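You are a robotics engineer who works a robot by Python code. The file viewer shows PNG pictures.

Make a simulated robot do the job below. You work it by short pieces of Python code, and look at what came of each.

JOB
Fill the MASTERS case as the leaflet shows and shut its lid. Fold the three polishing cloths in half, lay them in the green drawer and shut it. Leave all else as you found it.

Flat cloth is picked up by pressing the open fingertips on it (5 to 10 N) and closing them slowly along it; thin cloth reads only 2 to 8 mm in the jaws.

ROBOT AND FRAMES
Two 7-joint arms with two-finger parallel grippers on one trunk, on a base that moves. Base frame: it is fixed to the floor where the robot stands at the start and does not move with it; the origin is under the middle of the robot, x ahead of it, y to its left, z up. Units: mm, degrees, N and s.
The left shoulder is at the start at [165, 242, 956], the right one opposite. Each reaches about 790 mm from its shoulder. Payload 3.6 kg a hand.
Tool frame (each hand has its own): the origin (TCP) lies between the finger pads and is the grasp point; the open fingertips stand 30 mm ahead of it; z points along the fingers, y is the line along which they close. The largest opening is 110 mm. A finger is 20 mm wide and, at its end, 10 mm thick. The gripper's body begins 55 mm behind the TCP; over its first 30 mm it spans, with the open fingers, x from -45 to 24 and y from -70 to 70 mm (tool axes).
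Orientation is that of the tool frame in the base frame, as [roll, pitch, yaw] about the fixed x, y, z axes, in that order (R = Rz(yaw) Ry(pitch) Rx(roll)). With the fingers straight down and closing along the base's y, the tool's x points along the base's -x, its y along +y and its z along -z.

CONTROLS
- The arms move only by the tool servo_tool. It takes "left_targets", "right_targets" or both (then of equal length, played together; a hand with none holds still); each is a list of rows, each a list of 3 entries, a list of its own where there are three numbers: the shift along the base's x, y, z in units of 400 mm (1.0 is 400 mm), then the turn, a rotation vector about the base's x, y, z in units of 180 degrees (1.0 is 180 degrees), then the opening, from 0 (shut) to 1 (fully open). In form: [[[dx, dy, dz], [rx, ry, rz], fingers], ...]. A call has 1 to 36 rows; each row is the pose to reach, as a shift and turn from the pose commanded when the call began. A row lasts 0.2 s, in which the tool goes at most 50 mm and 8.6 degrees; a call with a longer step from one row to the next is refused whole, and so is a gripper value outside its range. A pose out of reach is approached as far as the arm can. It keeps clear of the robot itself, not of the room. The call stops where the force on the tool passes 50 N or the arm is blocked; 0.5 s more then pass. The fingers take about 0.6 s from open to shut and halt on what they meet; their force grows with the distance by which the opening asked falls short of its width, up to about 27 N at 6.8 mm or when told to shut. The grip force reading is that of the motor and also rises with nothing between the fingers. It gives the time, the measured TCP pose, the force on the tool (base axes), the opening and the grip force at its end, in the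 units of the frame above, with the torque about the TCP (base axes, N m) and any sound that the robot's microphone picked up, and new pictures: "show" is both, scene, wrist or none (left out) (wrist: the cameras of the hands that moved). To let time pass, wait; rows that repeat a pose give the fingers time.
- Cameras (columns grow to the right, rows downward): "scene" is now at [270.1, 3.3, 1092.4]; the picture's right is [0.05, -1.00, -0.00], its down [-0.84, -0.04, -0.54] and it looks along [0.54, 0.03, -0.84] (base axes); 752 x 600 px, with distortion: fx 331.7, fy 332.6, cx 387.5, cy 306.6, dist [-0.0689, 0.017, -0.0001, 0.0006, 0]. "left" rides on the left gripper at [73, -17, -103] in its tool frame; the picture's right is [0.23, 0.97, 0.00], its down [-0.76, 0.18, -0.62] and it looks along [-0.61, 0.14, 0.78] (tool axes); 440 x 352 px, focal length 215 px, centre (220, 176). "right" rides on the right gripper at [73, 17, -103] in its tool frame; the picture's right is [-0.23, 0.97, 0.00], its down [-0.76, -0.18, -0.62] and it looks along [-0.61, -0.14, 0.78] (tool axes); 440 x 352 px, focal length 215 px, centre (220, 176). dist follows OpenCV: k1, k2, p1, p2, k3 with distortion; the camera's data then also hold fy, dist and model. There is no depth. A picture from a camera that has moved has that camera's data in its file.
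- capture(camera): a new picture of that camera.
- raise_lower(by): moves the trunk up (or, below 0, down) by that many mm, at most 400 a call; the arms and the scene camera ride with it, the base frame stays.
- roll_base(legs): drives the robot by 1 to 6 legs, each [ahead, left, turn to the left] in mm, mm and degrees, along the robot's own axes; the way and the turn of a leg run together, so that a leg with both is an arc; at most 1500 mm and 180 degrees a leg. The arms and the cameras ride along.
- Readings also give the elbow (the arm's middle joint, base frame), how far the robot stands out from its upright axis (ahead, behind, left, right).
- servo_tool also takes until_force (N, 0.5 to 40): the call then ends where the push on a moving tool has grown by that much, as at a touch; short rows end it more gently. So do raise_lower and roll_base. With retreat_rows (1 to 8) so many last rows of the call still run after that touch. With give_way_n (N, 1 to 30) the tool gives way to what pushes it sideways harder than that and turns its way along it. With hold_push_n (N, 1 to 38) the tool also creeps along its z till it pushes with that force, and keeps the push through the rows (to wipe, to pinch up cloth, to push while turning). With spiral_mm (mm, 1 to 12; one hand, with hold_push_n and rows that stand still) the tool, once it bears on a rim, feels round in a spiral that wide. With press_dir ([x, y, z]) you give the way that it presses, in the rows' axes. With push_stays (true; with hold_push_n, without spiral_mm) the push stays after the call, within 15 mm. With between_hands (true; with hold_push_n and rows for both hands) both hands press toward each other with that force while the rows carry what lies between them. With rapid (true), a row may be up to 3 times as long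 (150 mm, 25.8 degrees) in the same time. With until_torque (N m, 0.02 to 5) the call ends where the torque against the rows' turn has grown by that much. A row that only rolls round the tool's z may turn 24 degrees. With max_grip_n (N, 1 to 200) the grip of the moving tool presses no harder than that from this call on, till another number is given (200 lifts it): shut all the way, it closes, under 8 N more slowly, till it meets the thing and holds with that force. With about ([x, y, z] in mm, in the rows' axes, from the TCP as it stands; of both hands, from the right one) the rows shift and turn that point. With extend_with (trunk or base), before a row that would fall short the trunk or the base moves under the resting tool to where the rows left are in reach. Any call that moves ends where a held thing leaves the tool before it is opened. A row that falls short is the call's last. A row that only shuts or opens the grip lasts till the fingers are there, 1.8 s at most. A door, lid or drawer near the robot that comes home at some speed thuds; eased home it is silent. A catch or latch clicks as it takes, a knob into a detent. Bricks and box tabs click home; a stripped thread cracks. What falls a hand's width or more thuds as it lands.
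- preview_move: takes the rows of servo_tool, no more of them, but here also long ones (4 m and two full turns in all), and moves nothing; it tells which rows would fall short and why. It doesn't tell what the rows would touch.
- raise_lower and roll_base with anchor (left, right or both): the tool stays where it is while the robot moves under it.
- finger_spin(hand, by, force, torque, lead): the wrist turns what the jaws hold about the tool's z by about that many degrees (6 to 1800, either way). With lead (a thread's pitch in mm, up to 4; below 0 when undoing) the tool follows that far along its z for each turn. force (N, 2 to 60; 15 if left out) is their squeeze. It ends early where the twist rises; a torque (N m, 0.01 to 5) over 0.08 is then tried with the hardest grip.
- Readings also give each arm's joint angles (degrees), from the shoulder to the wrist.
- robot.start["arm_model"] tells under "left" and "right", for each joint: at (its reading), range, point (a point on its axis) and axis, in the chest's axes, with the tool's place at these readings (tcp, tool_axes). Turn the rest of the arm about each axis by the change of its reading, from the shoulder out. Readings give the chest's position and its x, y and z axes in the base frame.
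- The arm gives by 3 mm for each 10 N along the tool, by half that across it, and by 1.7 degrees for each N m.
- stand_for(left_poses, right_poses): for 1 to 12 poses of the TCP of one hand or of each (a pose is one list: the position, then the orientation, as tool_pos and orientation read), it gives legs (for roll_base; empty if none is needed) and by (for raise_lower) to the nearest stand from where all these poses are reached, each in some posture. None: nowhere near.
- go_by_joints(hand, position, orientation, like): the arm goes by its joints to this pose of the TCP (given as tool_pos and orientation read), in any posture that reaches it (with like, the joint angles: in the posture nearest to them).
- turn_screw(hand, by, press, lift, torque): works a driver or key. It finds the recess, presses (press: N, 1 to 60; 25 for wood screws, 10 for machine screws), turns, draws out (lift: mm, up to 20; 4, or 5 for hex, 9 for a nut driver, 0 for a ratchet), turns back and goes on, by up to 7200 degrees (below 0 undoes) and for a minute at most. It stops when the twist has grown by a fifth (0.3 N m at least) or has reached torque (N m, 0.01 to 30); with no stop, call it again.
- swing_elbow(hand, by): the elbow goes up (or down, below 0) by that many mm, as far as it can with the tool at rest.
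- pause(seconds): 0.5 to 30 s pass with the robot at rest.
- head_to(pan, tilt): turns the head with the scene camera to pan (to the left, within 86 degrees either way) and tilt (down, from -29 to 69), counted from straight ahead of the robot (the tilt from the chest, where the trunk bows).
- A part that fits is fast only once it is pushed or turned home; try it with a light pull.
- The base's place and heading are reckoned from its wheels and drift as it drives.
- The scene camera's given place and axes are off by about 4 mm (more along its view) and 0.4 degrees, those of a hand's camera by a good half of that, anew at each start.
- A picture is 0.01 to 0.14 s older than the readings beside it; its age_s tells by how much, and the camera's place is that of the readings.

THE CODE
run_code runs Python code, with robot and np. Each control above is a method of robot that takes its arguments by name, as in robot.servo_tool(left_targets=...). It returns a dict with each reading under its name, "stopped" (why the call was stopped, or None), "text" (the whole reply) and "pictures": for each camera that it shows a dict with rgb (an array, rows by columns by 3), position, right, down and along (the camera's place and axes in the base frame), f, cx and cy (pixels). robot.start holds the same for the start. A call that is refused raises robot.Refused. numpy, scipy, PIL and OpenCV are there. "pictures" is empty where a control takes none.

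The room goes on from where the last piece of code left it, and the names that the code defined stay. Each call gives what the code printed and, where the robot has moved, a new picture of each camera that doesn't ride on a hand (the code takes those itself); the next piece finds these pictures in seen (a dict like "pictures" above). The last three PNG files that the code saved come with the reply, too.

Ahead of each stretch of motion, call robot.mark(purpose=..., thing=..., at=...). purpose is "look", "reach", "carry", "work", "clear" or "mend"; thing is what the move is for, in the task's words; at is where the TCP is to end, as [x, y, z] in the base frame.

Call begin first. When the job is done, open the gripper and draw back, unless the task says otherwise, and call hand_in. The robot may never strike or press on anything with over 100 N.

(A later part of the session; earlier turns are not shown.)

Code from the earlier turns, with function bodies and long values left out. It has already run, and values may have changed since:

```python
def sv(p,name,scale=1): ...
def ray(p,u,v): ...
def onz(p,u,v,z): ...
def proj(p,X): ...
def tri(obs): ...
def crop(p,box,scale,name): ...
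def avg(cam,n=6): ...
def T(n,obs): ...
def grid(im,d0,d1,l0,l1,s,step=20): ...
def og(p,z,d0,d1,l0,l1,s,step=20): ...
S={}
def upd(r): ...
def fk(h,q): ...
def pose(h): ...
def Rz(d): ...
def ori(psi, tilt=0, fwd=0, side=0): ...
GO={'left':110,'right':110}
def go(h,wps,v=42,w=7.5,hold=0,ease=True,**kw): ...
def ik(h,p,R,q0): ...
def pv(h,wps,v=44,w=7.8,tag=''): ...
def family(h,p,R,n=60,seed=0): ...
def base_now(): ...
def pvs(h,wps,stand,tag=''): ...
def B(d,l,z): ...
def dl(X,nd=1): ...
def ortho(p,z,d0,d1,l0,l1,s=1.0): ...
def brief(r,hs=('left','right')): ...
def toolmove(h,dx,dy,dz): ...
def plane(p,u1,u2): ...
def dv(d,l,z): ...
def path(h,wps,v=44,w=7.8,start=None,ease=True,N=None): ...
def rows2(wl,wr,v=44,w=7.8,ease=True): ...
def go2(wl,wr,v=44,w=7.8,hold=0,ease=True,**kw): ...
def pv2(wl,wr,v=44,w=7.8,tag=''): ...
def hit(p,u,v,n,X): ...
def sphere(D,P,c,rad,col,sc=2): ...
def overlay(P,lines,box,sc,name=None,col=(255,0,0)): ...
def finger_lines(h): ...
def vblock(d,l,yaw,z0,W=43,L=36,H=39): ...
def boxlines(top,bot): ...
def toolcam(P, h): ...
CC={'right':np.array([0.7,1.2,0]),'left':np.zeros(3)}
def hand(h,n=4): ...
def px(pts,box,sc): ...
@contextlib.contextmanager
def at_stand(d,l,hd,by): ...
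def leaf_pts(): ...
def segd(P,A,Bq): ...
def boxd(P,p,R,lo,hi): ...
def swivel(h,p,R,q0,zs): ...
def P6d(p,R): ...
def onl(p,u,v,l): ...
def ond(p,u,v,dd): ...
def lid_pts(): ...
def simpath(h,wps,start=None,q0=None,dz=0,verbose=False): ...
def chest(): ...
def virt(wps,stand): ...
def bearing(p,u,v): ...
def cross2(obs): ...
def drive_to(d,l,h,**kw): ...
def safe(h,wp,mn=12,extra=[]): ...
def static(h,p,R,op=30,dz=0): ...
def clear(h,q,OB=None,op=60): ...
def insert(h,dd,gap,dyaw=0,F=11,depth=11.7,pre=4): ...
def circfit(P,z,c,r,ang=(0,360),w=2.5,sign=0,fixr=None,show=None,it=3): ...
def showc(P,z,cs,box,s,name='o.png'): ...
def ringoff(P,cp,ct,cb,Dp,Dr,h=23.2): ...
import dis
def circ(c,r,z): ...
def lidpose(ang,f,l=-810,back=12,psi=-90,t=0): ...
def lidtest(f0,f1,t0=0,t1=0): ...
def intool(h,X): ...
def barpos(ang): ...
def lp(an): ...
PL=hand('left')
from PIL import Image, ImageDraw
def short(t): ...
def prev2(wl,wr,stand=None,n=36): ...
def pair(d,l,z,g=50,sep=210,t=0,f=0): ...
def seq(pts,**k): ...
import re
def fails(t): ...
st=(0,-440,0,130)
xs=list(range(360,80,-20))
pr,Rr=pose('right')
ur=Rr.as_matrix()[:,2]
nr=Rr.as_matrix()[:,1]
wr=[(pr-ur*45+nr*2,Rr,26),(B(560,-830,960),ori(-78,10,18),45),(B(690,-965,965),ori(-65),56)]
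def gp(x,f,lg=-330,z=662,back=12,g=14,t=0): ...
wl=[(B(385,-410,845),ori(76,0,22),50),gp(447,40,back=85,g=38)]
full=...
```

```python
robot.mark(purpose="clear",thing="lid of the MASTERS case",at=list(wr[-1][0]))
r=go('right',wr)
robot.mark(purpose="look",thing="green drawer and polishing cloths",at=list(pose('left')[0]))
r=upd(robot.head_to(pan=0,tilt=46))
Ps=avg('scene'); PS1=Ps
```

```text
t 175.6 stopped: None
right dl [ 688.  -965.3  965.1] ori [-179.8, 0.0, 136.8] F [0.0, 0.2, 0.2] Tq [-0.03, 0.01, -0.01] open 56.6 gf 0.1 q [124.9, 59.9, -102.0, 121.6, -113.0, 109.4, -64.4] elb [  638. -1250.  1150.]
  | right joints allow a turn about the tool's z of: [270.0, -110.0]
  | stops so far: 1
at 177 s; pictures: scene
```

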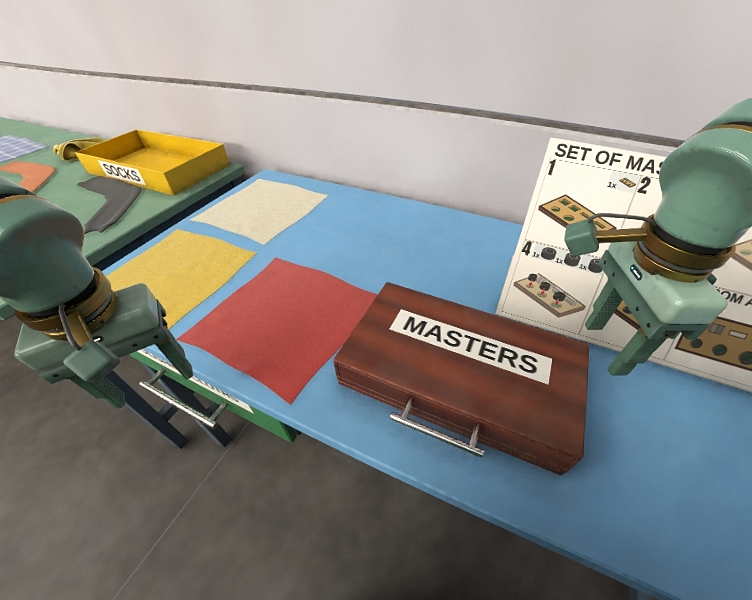

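```python
print(np.round(Ps['along'],3), dl(np.array(Ps['position'])), S['head pan, tilt'])
im=og(Ps,803,440,1140,-700,0,1.5,50); 
(im if hasattr(im,'save') else Image.fromarray(im)).save('o.png')
crop(Ps,(120,340,310,460),5,'a.png')
T('barR',[(PL,217.5,107),(Ps,214,425)]); T('barL',[(PL,251.5,189),(Ps,139.5,383)])
T('red FR',[(PL,79,2),(Ps,291.5,404)])
```

```text
[ 0.474  0.508 -0.719] [ 360.6 -830.9 1246.8] [0.0, 45.9]
barR [ 567.9 -251.   663.7] [5.8, 5.8] [ 453.7 -429.5  663.7]
barL [ 502.3 -120.4  724.9] [4.8, 4.8] [ 441.8 -283.8  724.9]
red FR [ 685.  -386.9  787. ] [5.0, 5.0] [ 511.3 -599.4  787. ]
at 177 s; pictures: o.png, a.png
```

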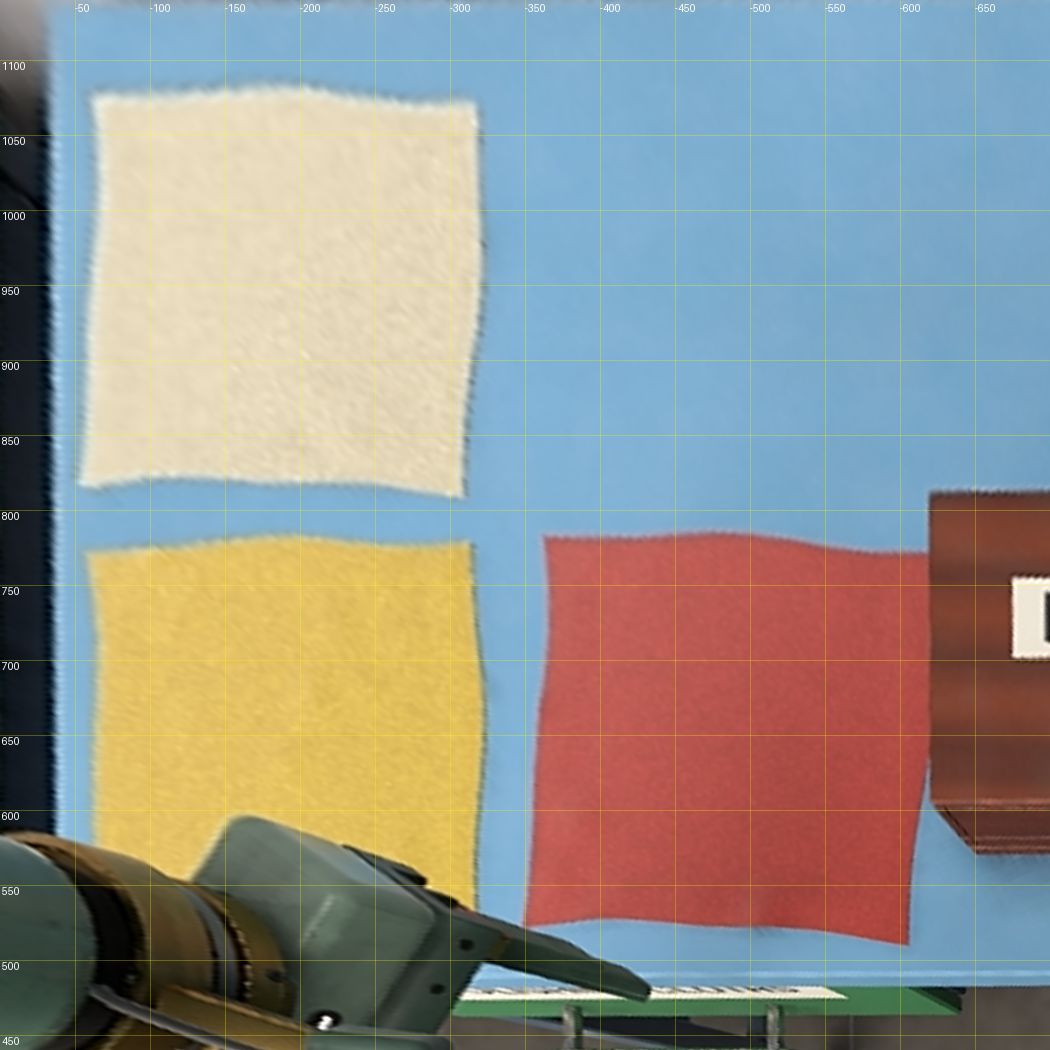

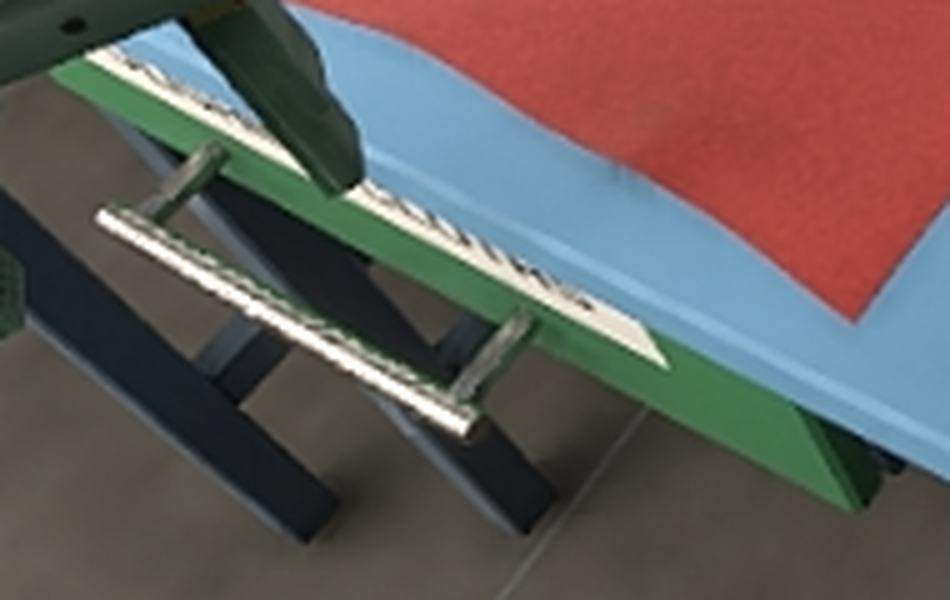

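```python
robot.mark(purpose="reach",thing="green drawer",at=list(gp(449,40,z=658)[0]))
wl=[(B(385,-410,845),ori(76,0,22),50),gp(449,40,z=658,back=70,g=38)]
r=go('left',wl)
PL=hand('left'); sv(PL,'a.png',2)
print(CC)
for n in ('PL7','PL8','PL9'):
    Q=globals()[n]; print(n,[k for k in Q if k not in('rgb',)], dl(np.array(Q['position'])))
```

```text
t 179.3 stopped: None
left dl [ 404.  -330.1  712.6] ori [-140.2, 0.1, -67.9] F [-0.1, 0.2, 0.5] Tq [-0.04, 0.06, 0.04] open 37.4 gf 0.1 q [41.5, 86.0, -70.8, 104.9, -111.0, 11.7, -93.0] elb [  68. -360. 1052.]
  | left joints allow a turn about the tool's z of: [80.0, -270.0]
  | stops so far: 1
{'right': array([0.7, 1.2, 0. ]), 'left': array([0., 0., 0.])}
PL7 ['position', 'right', 'down', 'along', 'f', 'cx', 'cy', 'age_s'] [ 346.6 -408.3  831.7]
PL8 ['position', 'right', 'down', 'along', 'f', 'cx', 'cy', 'age_s'] [ 368.1 -403.   778. ]
PL9 ['position', 'right', 'down', 'along', 'f', 'cx', 'cy', 'age_s'] [ 170.6 -404.8  752.4]
at 179 s; pictures: scene, a.png
```

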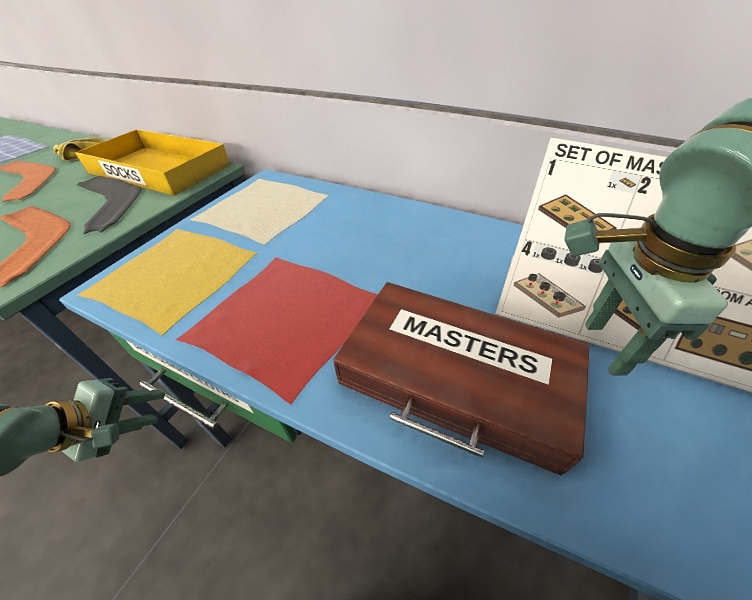

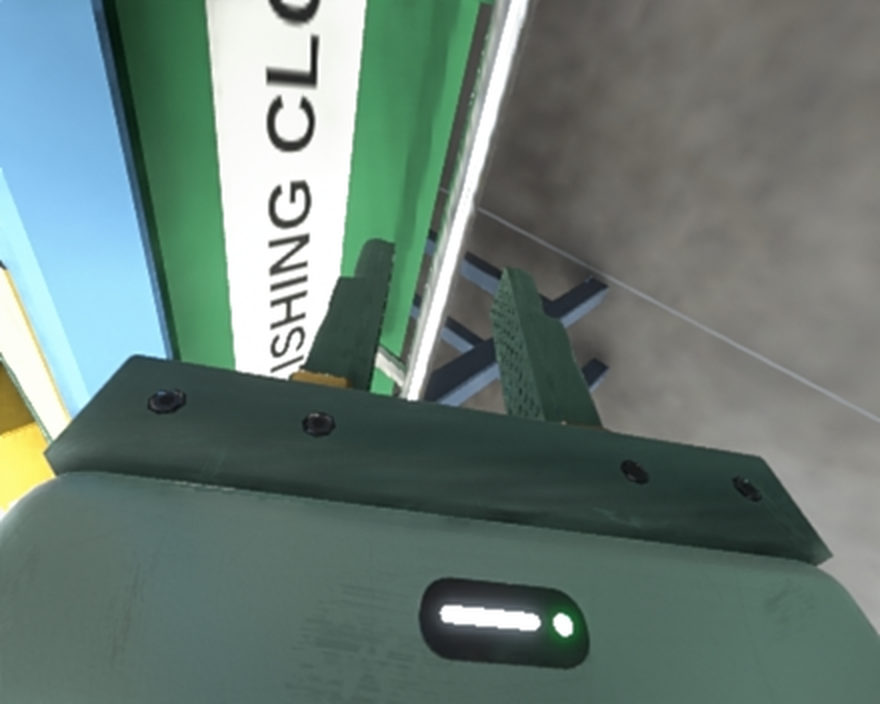

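```python
Ps=avg('scene')
def plane(P,uv1,uv2):
    c=np.array(P['position']); n=np.cross(onz(P,*uv1,0)-c,onz(P,*uv2,0)-c); return n/np.linalg.norm(n),c
def barline(pl1,pl2,l):
    A=np.array([pl1[0],pl2[0],dv(0,1,0)]); b=np.array([pl1[0]@pl1[1],pl2[0]@pl2[1],dv(0,1,0)@B(0,l,0)]); return np.linalg.solve(A,b)
pA=plane(PL,(256,0),(205,199)); pB=plane(Ps,(140.5,383),(214,425))
X=barline(pA,pB,-330); print(dl(X), intool('left',X).round(1))
for z in (650,655,660,665,670):
    Y=onz(PL,226,117,z); print(z,dl(Y),intool('left',Y).round(1))
p,R=pose('left'); o=S['left_opening']/2
def fing(h):
    p,R=pose(h); o=S[h+'_opening']/2; L=[]
    for s in (1,-1):
        L.append([p+R.apply(np.array(v)*[1,s,1]) for v in [(10,o,-20),(10,o,30),(-10,o,30),(-10,o,-20)]])
        L.append([p+R.apply(np.array(v)*[1,s,1]) for v in [(10,o,30),(10,o+10,30),(10,o+10,10)]])
    return L
im=overlay(PL,fing('left'),(140,100,310,220),5,'o.png')
im=overlay(Ps,fing('left'),(90,360,230,450),6,'b.png')
```

```text
[ 465.9 -330.   621.6] [  0.2  10.7 109.6]
650 [ 447.7 -330.1  650. ] [ 0.3  6.5 76. ]
655 [ 444.5 -332.6  655. ] [ 2.7  5.8 70.1]
660 [ 441.3 -335.   660. ] [ 5.1  5.  64.3]
665 [ 438.1 -337.4  665. ] [ 7.5  4.3 58.4]
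670 [ 434.9 -339.8  670. ] [ 9.9  3.5 52.5]
at 179 s; pictures: o.png, b.png
```

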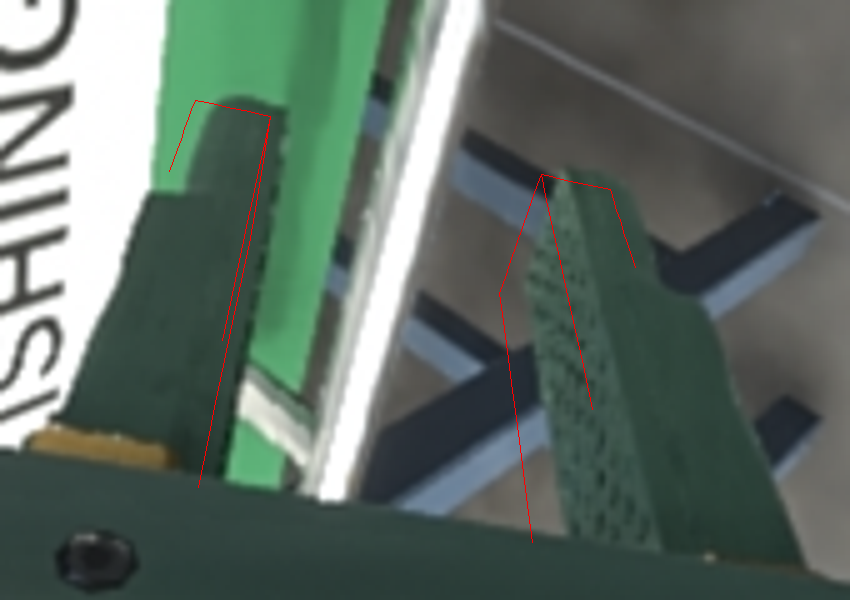

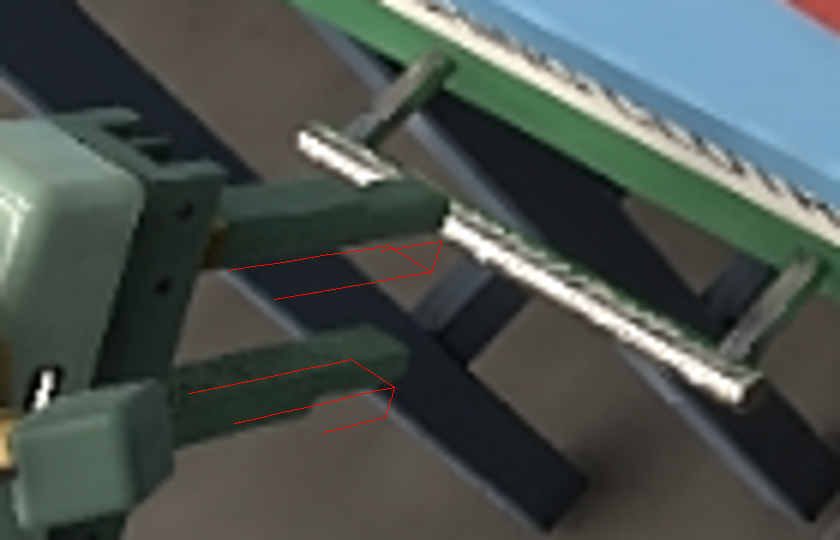

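```python
g=gp(450.5,40,z=651,back=12,g=38)
r=go('left',[g],v=28)
if r['stopped'] is None and np.linalg.norm(S['left_wrist_force'])<4:
    r=upd(robot.servo_tool(left_targets=[[[0,0,0],[0,0,0],16/110]])); GO['left']=16
    print(S['left_opening'],S['left_wrist_force'],S['left_gripper_force'])
PL=hand('left'); sv(PL,'a.png',2)
def pullwp(x0,x1,n):
    return [gp(x,40-28*(450.5-x)/275,z=651,g=16) for x in np.linspace(x0,x1,n)[1:]]
print(fails(prev2(pullwp(450.5,172,12),None)))
```

```text
t 180.9 stopped: None
left dl [ 443.  -330.   659.5] ori [-139.8, 0.0, -68.1] F [-0.2, 0.1, 0.4] Tq [-0.04, 0.03, 0.03] open 37.4 gf 0.0 q [42.7, 73.7, -71.4, 92.8, -109.7, 12.2, -98.3] elb [ 103. -362.  995.]
  | left joints allow a turn about the tool's z of: [140.0, -340.0]
  | stops so far: 1
15.6 [-0.2, -0.2, 0.5] 0.1
OK
at 182 s; pictures: scene, a.png
```

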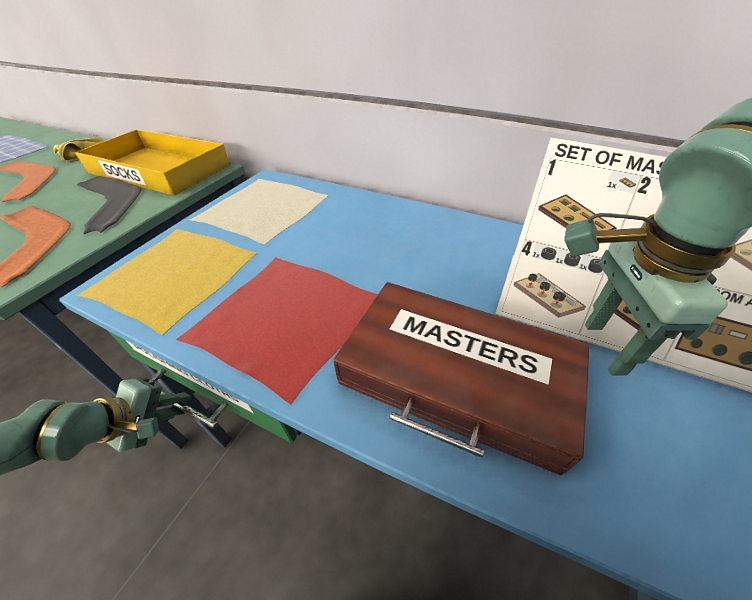

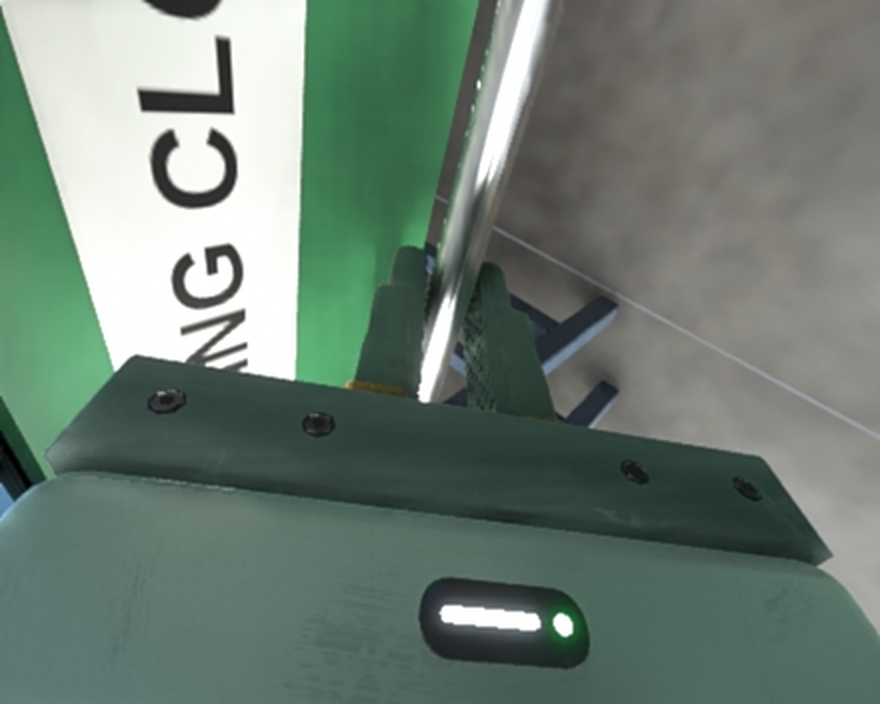

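```python
robot.mark(purpose="work",thing="green drawer",at=list(pullwp(450.5,175,2)[-1][0]))
r=go('left',pullwp(450.5,228,8),v=24)
print(r.get('heard'))
if r['stopped'] is None and np.linalg.norm(S['left_wrist_force'])<15:
    r=go('left',pullwp(228,174,3),v=10,ease=False,until_force=14)
PL=hand('left'); sv(PL,'a.png',2)
```

```text
t 184.1 stopped: None
left dl [ 227.5 -330.4  664.4] ori [-162.2, 0.1, -68.2] F [4.5, 0.9, 4.1] Tq [-0.02, -0.05, 0.05] open 16.5 gf 2.8 q [30.4, 97.0, -78.8, 106.7, -103.1, 12.8, -104.4] elb [  39. -368. 1102.]
  | left joints allow a turn about the tool's z of: [70.0, -280.0]
  | stops so far: 1
None
t 186.7 stopped: None
left dl [ 171.6 -329.9  662.5] ori [-168.0, 0.1, -68.1] F [5.1, 1.2, 2.7] Tq [-0.02, -0.02, -0.03] open 16.5 gf 2.0 q [31.0, 100.2, -85.2, 106.6, -99.5, 12.3, -109.4] elb [  32. -373. 1117.]
  | left joints allow a turn about the tool's z of: [140.0, -280.0]
  | stops so far: 1
at 187 s; pictures: scene, a.png
```

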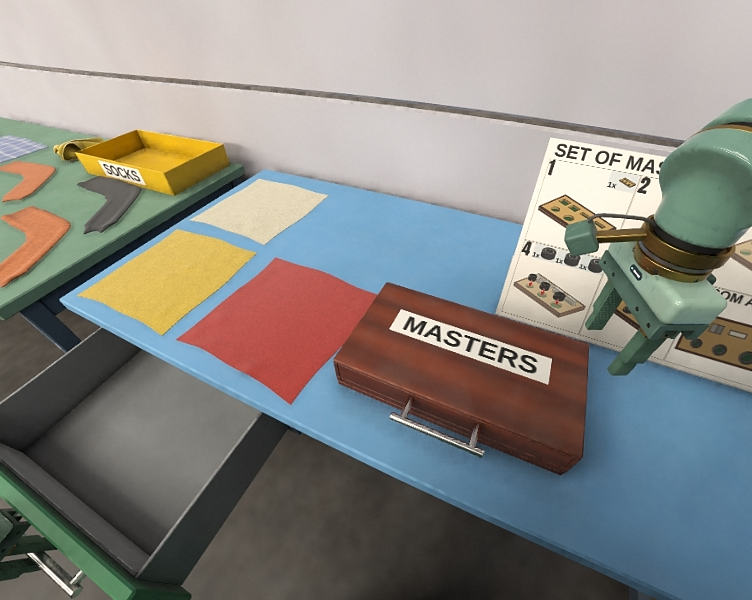

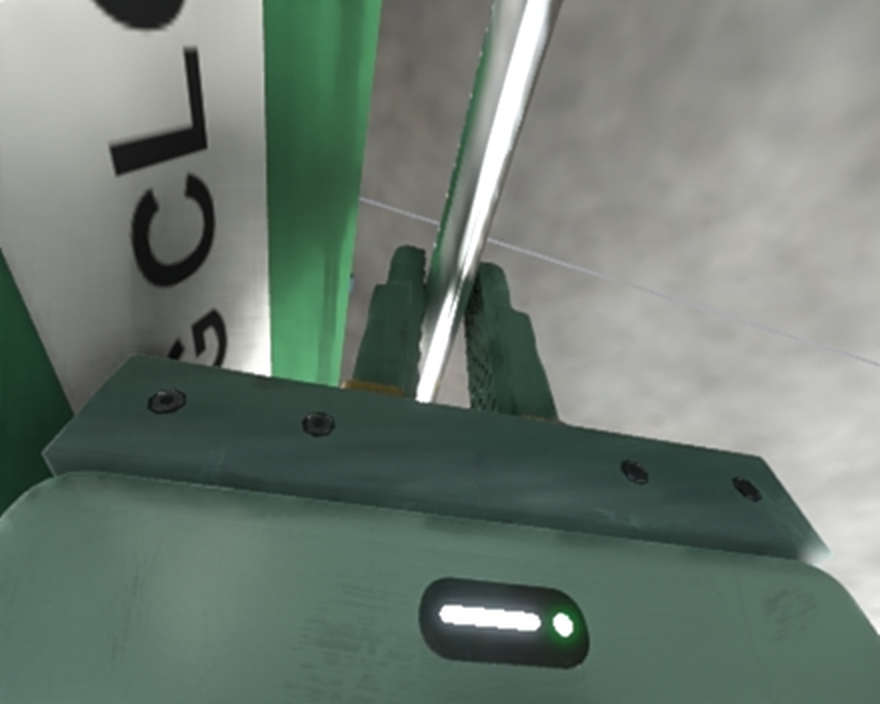

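```python
Ps=avg('scene'); PS2=Ps
crop(Ps,(0,300,330,600),3,'a.png')
im=og(Ps,803,440,1140,-700,0,1.5,50); (im if hasattr(im,'save') else Image.fromarray(im)).save('o.png')
pl,Rl=pose('left')
wl=[gp(174,17,z=651,back=42,g=28),(B(140,-335,770),ori(90,0,15),40),(B(190,-370,890),ori(95,0,5),56),(B(450,-480,960),ori(112),56)]
pv('left',wl)
print(fails(prev2(wl,None)))
```

```text
14 rows (every 1): every row is in reach
OK
at 187 s; pictures: scene, a.png, o.png
```

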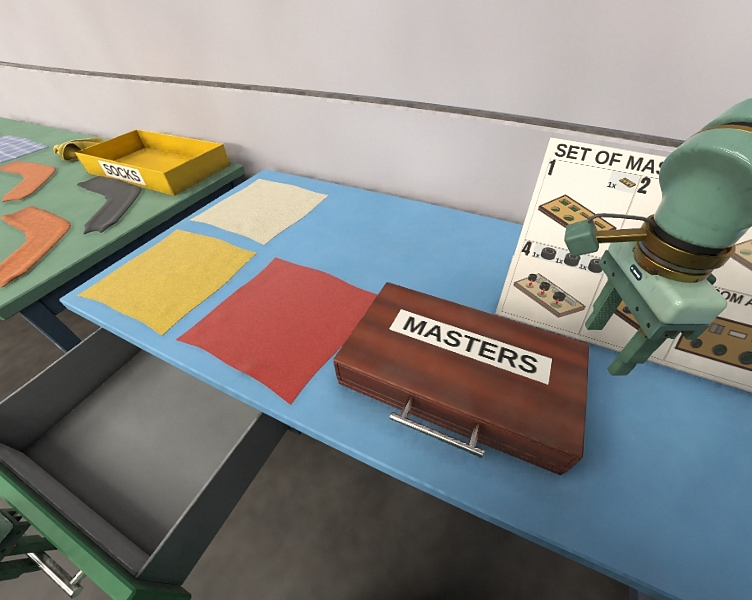

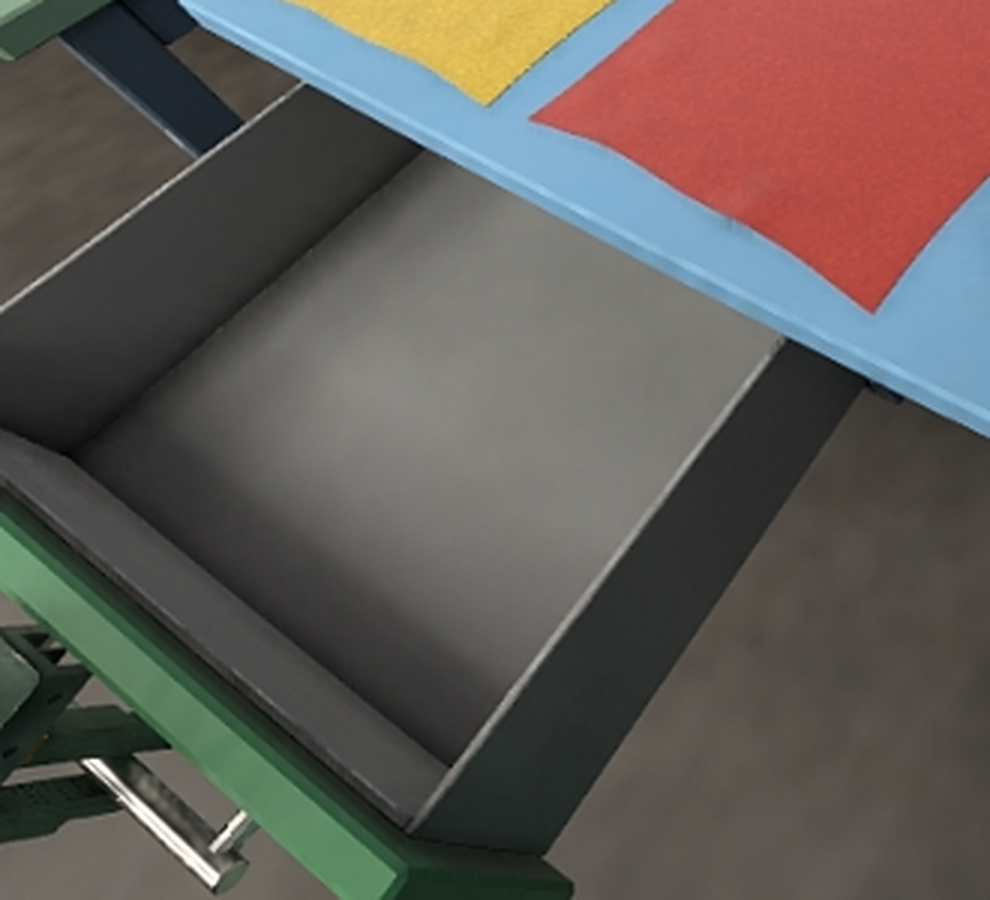

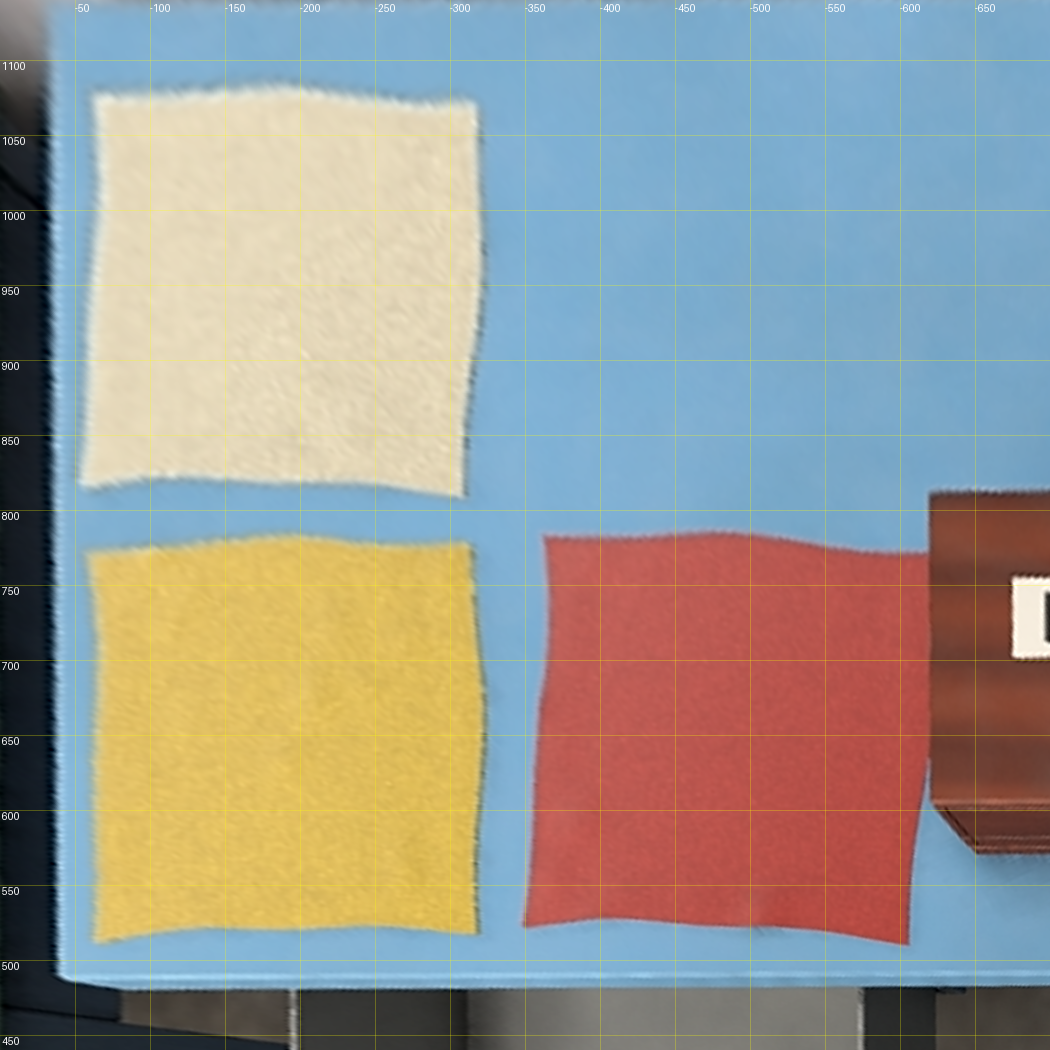

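```python
for z in (660,665,670,675):
    print(z,dl(onz(PS1,214,425,z)),dl(onz(PS2,76.7,590.7,z)))
c3=lambda x,y:(x/3,300+y/3)
for z in (630,640,650):
    print('floor',z,'FL',dl(onz(PS2,*c3(70,455),z)),'L back',dl(onz(PS2,*c3(425,150),z)),'front@R',dl(onz(PS2,*c3(452,768),z)),'outer bottom R',dl(onz(PS2,*c3(545,853),z)))
for z in (740,750,760,770):
    print('rim',z,'L',dl(onz(PS2,*c3(200,155),z)),'R',dl(onz(PS2,*c3(700,450),z)),'FR',dl(onz(PS2,*c3(410,830),z)),'panel top inner',dl(onz(PS2,*c3(410,860),z)))
robot.mark(purpose="clear",thing="green drawer",at=list(wl[-1][0]))
r=go('left',wl)
```

```text
660 [ 460.1 -426.8  660. ] [ 189.9 -429.1  660. ]
665 [ 459.3 -430.2  665. ] [ 191.4 -432.5  665. ]
670 [ 458.4 -433.6  670. ] [ 192.9 -436.   670. ]
675 [ 457.6 -437.1  675. ] [ 194.3 -439.4  675. ]
floor 630 FL [ 258.5 -109.6  630. ] L back [ 525.4 -109.6  630. ] front@R [ 258.8 -472.1  630. ] outer bottom R [ 255.7 -543.4  630. ]
floor 640 FL [ 260.1 -121.3  640. ] L back [ 522.7 -121.3  640. ] front@R [ 260.5 -478.   640. ] outer bottom R [ 257.4 -548.   640. ]
floor 650 FL [ 261.8 -133.   650. ] L back [ 520.1 -133.   650. ] front@R [ 262.1 -483.8  650. ] outer bottom R [ 259.1 -552.7  650. ]
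rim 740 L [ 425.1 -100.5  740. ] R [ 429.8 -538.6  740. ] FR [ 254.5 -538.2  740. ] panel top inner [ 248.  -546.7  740. ]
rim 750 L [ 423.9 -114.9  750. ] R [ 428.4 -544.3  750. ] FR [ 256.6 -544.   750. ] panel top inner [ 250.2 -552.3  750. ]
rim 760 L [ 422.6 -129.3  760. ] R [ 427.1 -550.1  760. ] FR [ 258.7 -549.8  760. ] panel top inner [ 252.5 -557.9  760. ]
rim 770 L [ 421.3 -143.7  770. ] R [ 425.7 -555.9  770. ] FR [ 260.8 -555.6  770. ] panel top inner [ 254.7 -563.5  770. ]
t 190.0 stopped: None
left dl [ 447.3 -480.4  958.4] ori [179.2, -0.1, -45.6] F [-0.3, 0.1, 0.3] Tq [-0.02, -0.03, -0.02] open 56.2 gf 0.1 q [-15.3, 134.3, 25.7, 124.0, -81.6, 72.7, -65.1] elb [ 201. -402. 1276.]
  | left joints allow a turn about the tool's z of: [100.0, -240.0]
  | stops so far: 1
at 190 s; pictures: scene
```

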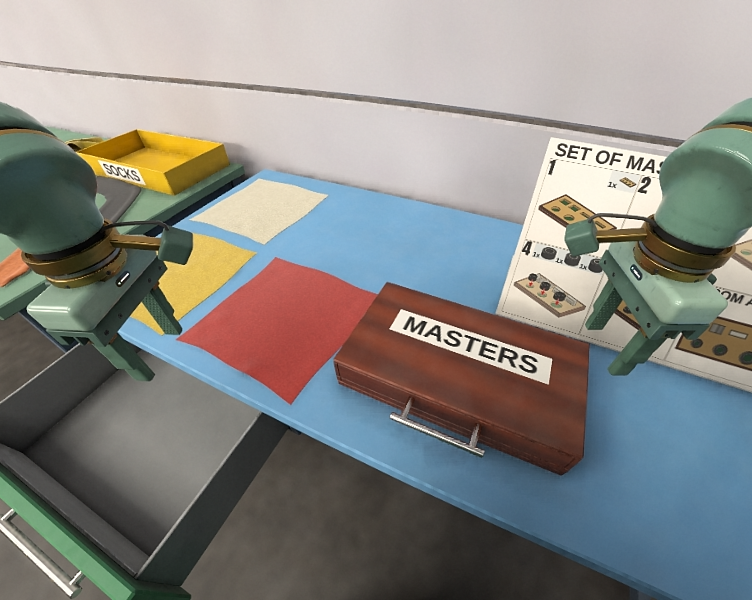

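```python
def laypts(lc,ll):
    return [(650,lc,890,0),(650,lc,835,0),(650,lc,950,0),(520,(lc+ll)/2,950,5),(435,ll,900,12),(435,ll,775,15),(400,ll,745,15),(345,ll,672,15),(345,ll,760,10),(400,ll,900,0)]
def seq2(pts,sep=205,t=0,g=50):
    pr=[pair(d,l,z,g,sep,t,f) for d,l,z,f in pts]; return [x[0] for x in pr],[x[1] for x in pr]
for st,lc,lls in [((15,-450,0,130),-485,(-390,-330)),((15,-420,0,130),-485,(-390,-330)),((25,-230,0,130),-190,(-270,-330))]:
  for ll in lls:
    for sep,t in ((205,0),(205,-8)):
        wl,wr=seq2(laypts(lc,ll),sep,t)
        print(st,ll,sep,t,fails(prev2(wl,wr,st)))
```

```text
(15, -450, 0, 130) -390 205 0 l 1-9 joint 1, 2 125.0
(15, -450, 0, 130) -390 205 -8 l 1-9 joint 1, 2 112.0
(15, -450, 0, 130) -330 205 0 l 1-10 joint 1, 2 125.0
(15, -450, 0, 130) -330 205 -8 l 1-10 joint 1, 2 112.0
(15, -420, 0, 130) -390 205 0 l 1-10 joint 1, 2 149.0
(15, -420, 0, 130) -390 205 -8 l 1-9 joint 1, 2 136.0 | r 8-8 joint 3, 5 23.0
(15, -420, 0, 130) -330 205 0 l 1-9 joint 1, 2 149.0
(15, -420, 0, 130) -330 205 -8 l 1-10 joint 1, 2 136.0
(25, -230, 0, 130) -270 205 0 l 1-10 joint 1, 2 63.0 | r 8-8 joint 3, 5 35.0
(25, -230, 0, 130) -270 205 -8 l 1-10 joint 1, 2 47.0 | r 8-9 joint 5 72.0
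(25, -230, 0, 130) -330 205 0 l 1-10 joint 1, 2 63.0 | r 8-10 joint 3, 5 67.0
(25, -230, 0, 130) -330 205 -8 l 1-10 joint 1, 2 47.0 | r 8-10 joint 5 73.0
at 190 s; pictures: scene
```

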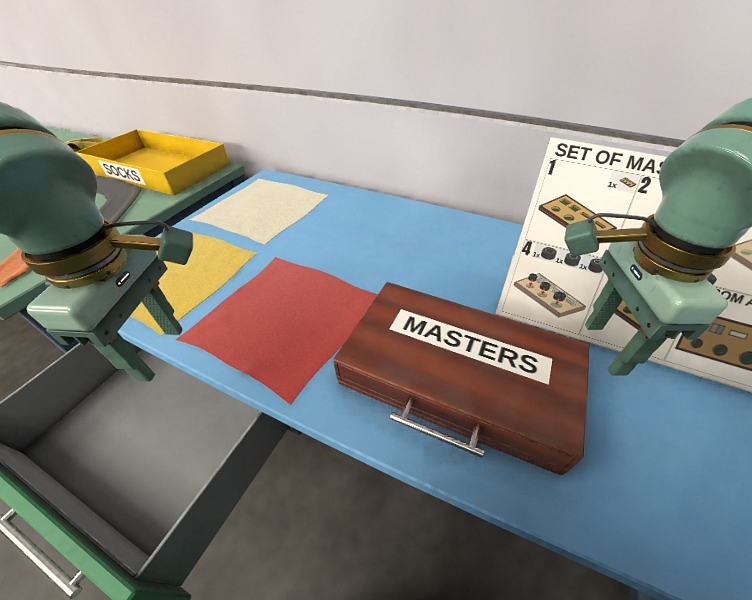

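```python
for by in (130,70):
  for y in (-70,-102,-140,-170):
    out=[]
    for f in (15,7,0):
        pts=[(650,890,0),(650,835,0),(650,950,0),(520,950,f/3),(435,900,f),(435,775,f),(400,745,f),(332+f,672,f),(332+f,760,f),(400,900,0)]
        wr=[(B(d,-400+y,z),ori(-90,0,ff),50) for d,z,ff in pts]
        out.append('f%d: %s'%(f,fails(prev2(None,wr,(20,-400,0,by)))))
    print(by,y,' ; '.join(out))
```

```text
130 -70 f15: OK ; f7: OK ; f0: OK
130 -102 f15: OK ; f7: OK ; f0: OK
130 -140 f15: r 8-8 joint 3, 5 24.0 ; f7: OK ; f0: OK
130 -170 f15: r 8-10 joint 3, 5 46.0 ; f7: OK ; f0: OK
70 -70 f15: r 9-9 BODY 77.0 ; f7: OK ; f0: OK
70 -102 f15: r 9-10 joint 4 49.0 ; f7: r 9-10 joint 4 31.0 ; f0: OK
70 -140 f15: r 8-10 joint 3, 4, 5 11.0 ; f7: r 9-10 joint 4 67.0 ; f0: r 9-10 joint 4 45.0
70 -170 f15: r 7-10 joint 4 21.0 ; f7: r 9-10 joint 4, 5 85.0 ; f0: r 9-10 joint 4 67.0
at 190 s; pictures: scene
```

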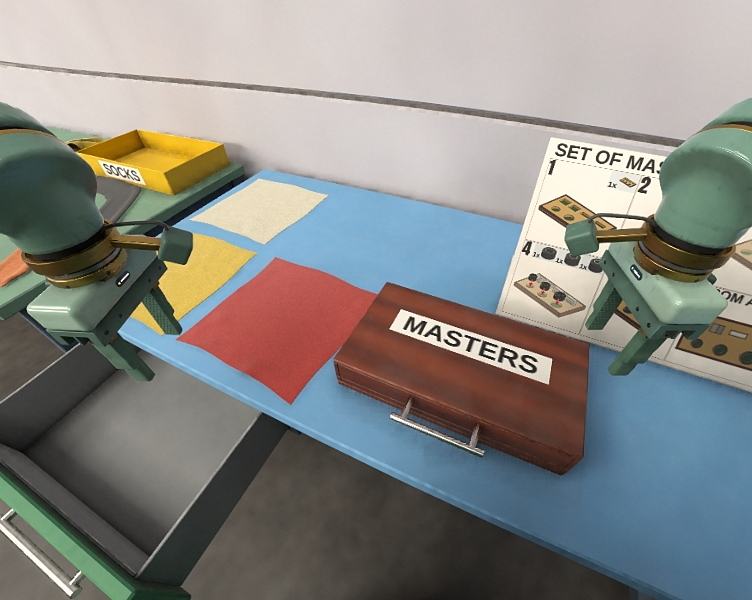

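```python
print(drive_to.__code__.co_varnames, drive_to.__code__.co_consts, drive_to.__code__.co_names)
print([ (i.opname[:9],i.argrepr) for i in dis.get_instructions(drive_to) if i.argrepr][:140])
print(base_now())
```

```text
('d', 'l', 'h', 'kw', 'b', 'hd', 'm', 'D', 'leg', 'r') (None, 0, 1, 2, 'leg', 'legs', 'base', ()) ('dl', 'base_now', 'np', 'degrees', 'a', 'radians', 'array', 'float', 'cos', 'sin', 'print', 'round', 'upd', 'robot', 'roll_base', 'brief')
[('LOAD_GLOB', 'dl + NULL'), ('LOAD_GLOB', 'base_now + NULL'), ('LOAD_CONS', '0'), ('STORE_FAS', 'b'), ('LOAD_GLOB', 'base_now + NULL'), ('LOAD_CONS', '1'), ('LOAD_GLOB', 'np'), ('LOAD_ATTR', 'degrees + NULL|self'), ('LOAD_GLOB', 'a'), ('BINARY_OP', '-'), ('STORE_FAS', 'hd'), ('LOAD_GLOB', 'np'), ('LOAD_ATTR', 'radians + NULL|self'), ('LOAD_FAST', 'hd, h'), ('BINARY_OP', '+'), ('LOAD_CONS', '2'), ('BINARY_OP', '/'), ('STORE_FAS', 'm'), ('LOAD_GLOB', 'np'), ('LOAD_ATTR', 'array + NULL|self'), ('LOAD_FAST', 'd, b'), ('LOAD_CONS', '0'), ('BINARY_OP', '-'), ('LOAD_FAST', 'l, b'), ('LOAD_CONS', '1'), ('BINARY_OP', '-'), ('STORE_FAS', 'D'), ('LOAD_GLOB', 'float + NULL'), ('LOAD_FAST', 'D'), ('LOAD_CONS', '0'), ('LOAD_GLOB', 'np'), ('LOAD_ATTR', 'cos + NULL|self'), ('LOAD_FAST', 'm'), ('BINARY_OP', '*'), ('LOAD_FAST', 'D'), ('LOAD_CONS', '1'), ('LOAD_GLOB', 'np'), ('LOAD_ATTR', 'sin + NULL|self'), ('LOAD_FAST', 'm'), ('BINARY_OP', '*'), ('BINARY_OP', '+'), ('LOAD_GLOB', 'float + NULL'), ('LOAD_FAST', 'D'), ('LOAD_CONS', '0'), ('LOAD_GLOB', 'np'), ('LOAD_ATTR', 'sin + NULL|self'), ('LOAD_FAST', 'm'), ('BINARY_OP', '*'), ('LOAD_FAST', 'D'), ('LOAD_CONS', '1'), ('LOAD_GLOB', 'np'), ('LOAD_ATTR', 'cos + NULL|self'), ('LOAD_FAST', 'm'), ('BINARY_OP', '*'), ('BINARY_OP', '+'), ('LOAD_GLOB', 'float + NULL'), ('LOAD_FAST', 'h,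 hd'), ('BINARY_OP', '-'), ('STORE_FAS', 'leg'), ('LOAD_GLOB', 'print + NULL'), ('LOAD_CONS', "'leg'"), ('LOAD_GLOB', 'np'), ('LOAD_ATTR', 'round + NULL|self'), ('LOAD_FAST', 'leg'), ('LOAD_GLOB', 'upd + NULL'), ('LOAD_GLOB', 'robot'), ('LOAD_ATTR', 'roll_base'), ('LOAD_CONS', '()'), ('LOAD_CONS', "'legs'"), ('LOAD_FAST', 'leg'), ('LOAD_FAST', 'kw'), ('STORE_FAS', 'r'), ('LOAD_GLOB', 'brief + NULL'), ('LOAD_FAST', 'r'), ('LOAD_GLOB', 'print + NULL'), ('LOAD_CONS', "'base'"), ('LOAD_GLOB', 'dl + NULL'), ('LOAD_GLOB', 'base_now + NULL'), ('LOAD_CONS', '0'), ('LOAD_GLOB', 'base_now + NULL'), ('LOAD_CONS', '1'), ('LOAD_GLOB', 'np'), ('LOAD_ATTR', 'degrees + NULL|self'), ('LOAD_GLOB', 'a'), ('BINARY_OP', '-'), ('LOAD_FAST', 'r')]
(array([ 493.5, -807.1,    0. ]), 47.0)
at 190 s; pictures: none, as the robot has not moved
```

```python
def legs_to(pts):
    b=dl(base_now()[0])[:2]; hd=base_now()[1]-22.0; L=[]
    for d_,l_,h_ in pts:
        m=np.radians((hd+h_)/2); D=np.array([d_,l_])-b
        L.append([float(D[0]*np.cos(m)+D[1]*np.sin(m)),float(-D[0]*np.sin(m)+D[1]*np.cos(m)),float(h_-hd)]); b=np.array([d_,l_]); hd=h_
    return L
L=legs_to([(12,-770,0),(15,-420,0)]); print(np.round(L))
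robot.mark(purpose="reach",thing="red polishing cloth",at=list(B(650,-385,835)))
r=upd(robot.roll_base(legs=L)); brief(r)
print(dl(base_now()[0]),base_now()[1]-22)
Ps=avg('scene'); PS3=Ps
im=og(Ps,803,440,1140,-750,0,1.4,50); (im if hasattr(im,'save') else Image.fromarray(im)).save('o.png')
```

```text
[[-129.  179.  -25.]
 [   3.  350.    0.]]
t 194.2 stopped: None
left dl [ 453.7 -134.7  958.2] ori [179.3, -0.2, -71.1] F [0.1, 0.0, 0.0] Tq [0.01, 0.03, 0.0] open 56.2 gf 0.0 q [-15.3, 134.2, 25.6, 124.0, -81.6, 72.4, -65.1] elb [ 264.   42. 1276.]
right dl [ 463.4 -675.7  964.6] ori [-179.9, 0.0, 111.3] F [0.0, 0.1, 0.3] Tq [0.0, 0.0, 0.0] open 56.6 gf 0.1 q [124.9, 59.8, -102.0, 121.6, -113.1, 109.4, -64.3] elb [ 295. -912. 1150.]
  | stops so far: 1
[  21.4 -413.1    0. ] -0.3000000000000007
at 194 s; pictures: scene, o.png
```

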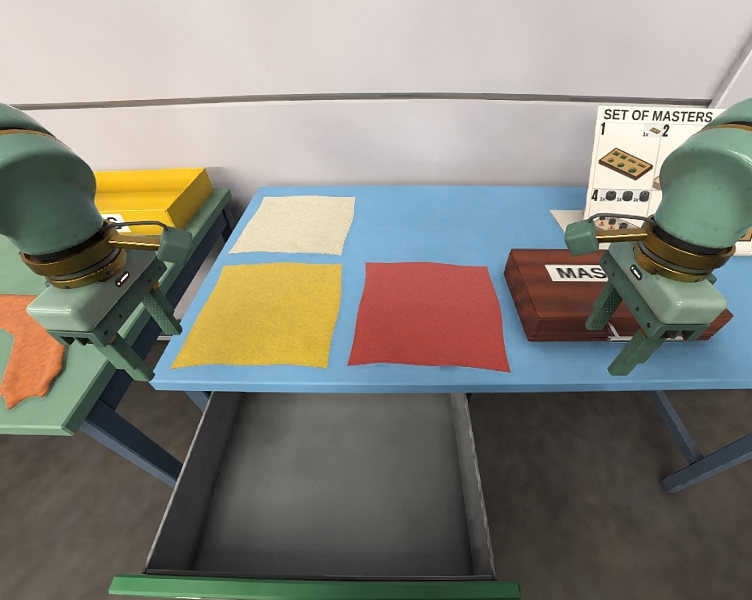

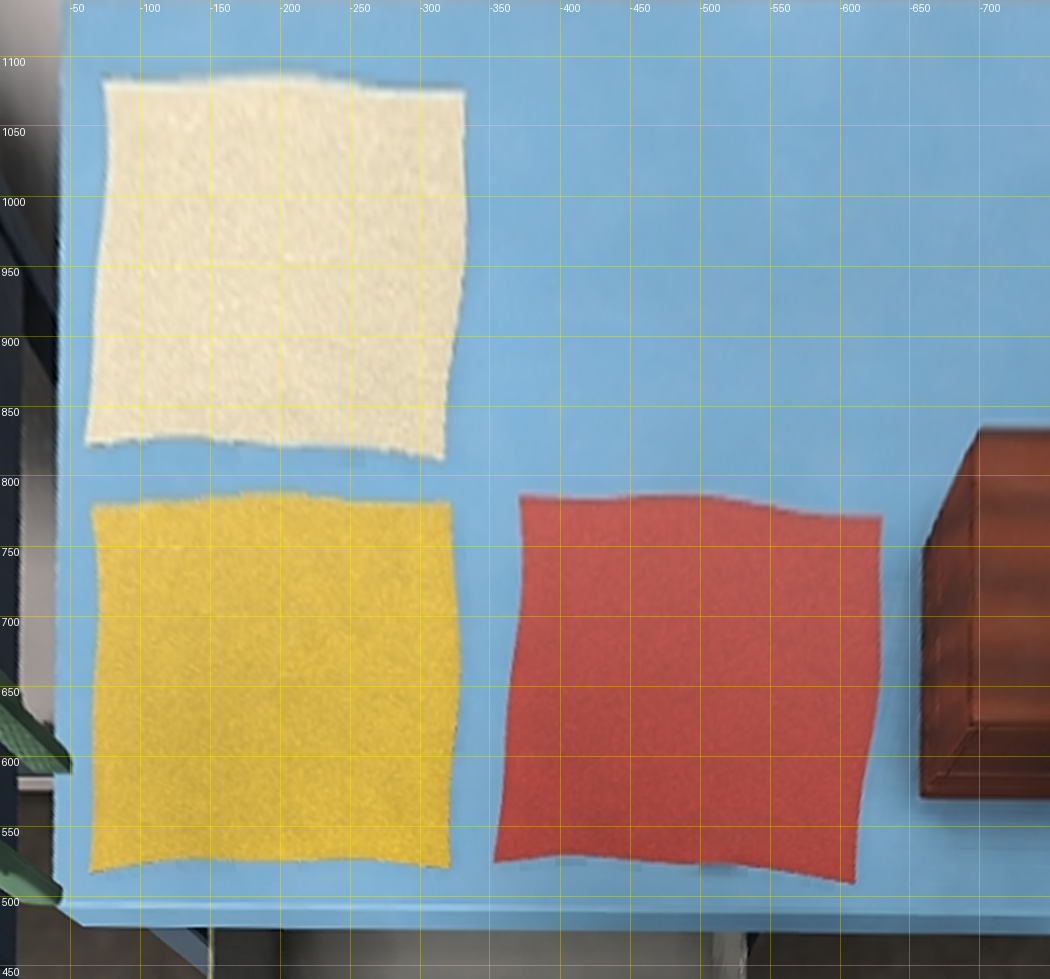

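```python
pL=B(655,-390,890); RL=ori(86.2)
res=ik('left',pL,RL,np.array([110,30,-90,70,-130,110,-50.]))
print(res if not isinstance(res,tuple) else [np.round(x,1) if not hasattr(x,'x') else x.x for x in res])
o=fk('left',np.array(S['left_joint angles'])); print(type(o),len(o)); 
for x in o: print(np.round(dl(x),0) if isinstance(x,np.ndarray) and x.shape==(3,) else type(x))
```

```text
[array([ 104.,    2.,  -92.,   49., -124.,  107.,  -80.]), np.float64(0.0)]
<class 'tuple'> 3
[ 453. -135.  958.]
<class 'numpy.ndarray'>
<class 'list'>
at 194 s; pictures: none, as the robot has not moved
```

```python
q0=np.array(S['left_joint angles'])
def trace(q1):
    for s in np.linspace(0,1,9):
        p_,R_,pts=fk('left',q0+(q1-q0)*s); print(round(s,2),np.round(dl(p_)),np.round(Rz(-22).apply(R_[:,2]),2),'elb',np.round(dl(pts[3])))
q1=ik('left',pL,RL,np.array([100,10,-85,55,-125,105,-75.]))[0]; print(q1.round()); trace(q1)
pM=B(560,-330,930); q2=ik('left',pM,ori(86),np.array([95,35,-75,95,-120,105,-75.]))[0]; print(q2.round()); trace(q2)
```

```text
[ 103.    2.  -90.   49. -126.  109.  -81.]
0.0 [ 453. -135.  958.] [-0.01 -0.   -1.  ] elb [ 264.   42. 1275.]
0.12 [482. -27. 977.] [ 0.14 -0.1  -0.99] elb [ 196.  102. 1228.]
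0.25 [485.  44. 945.] [ 0.21 -0.23 -0.95] elb [ 160.  134. 1149.]
0.38 [498.  52. 878.] [ 0.22 -0.39 -0.89] elb [ 168.  138. 1060.]
0.5 [533.  -7. 814.] [ 0.14 -0.54 -0.83] elb [218. 111. 989.]
0.62 [ 576. -109.  783.] [-0.  -0.6 -0.8] elb [293.  58. 954.]
0.75 [ 612. -222.  790.] [-0.14 -0.53 -0.84] elb [370. -15. 965.]
0.88 [ 637. -317.  827.] [-0.16 -0.31 -0.94] elb [ 425. -102. 1014.]
1.0 [ 658. -383.  891.] [-0.    0.01 -1.  ] elb [ 442. -192. 1085.]
[ 104.   24.  -85.   92. -128.  117.  -65.]
0.0 [ 453. -135.  958.] [-0.01 -0.   -1.  ] elb [ 264.   42. 1275.]
0.12 [461. -50. 975.] [ 0.08 -0.07 -0.99] elb [ 199.   94. 1241.]
0.25 [455.  -1. 958.] [ 0.13 -0.18 -0.98] elb [ 159.  127. 1179.]
0.38 [459.   1. 921.] [ 0.13 -0.32 -0.94] elb [ 156.  140. 1105.]
0.5 [480. -41. 886.] [ 0.08 -0.44 -0.89] elb [ 190.  131. 1040.]
0.62 [ 509. -114.  870.] [-0.01 -0.5  -0.87] elb [ 251.  102. 1001.]
0.75 [ 533. -198.  876.] [-0.1  -0.45 -0.89] elb [323.  56. 998.]
0.88 [ 547. -275.  898.] [-0.13 -0.27 -0.95] elb [ 387.   -4. 1032.]
1.0 [ 556. -330.  928.] [-0.02 -0.   -1.  ] elb [ 426.  -74. 1093.]
at 194 s; pictures: none, as the robot has not moved
```

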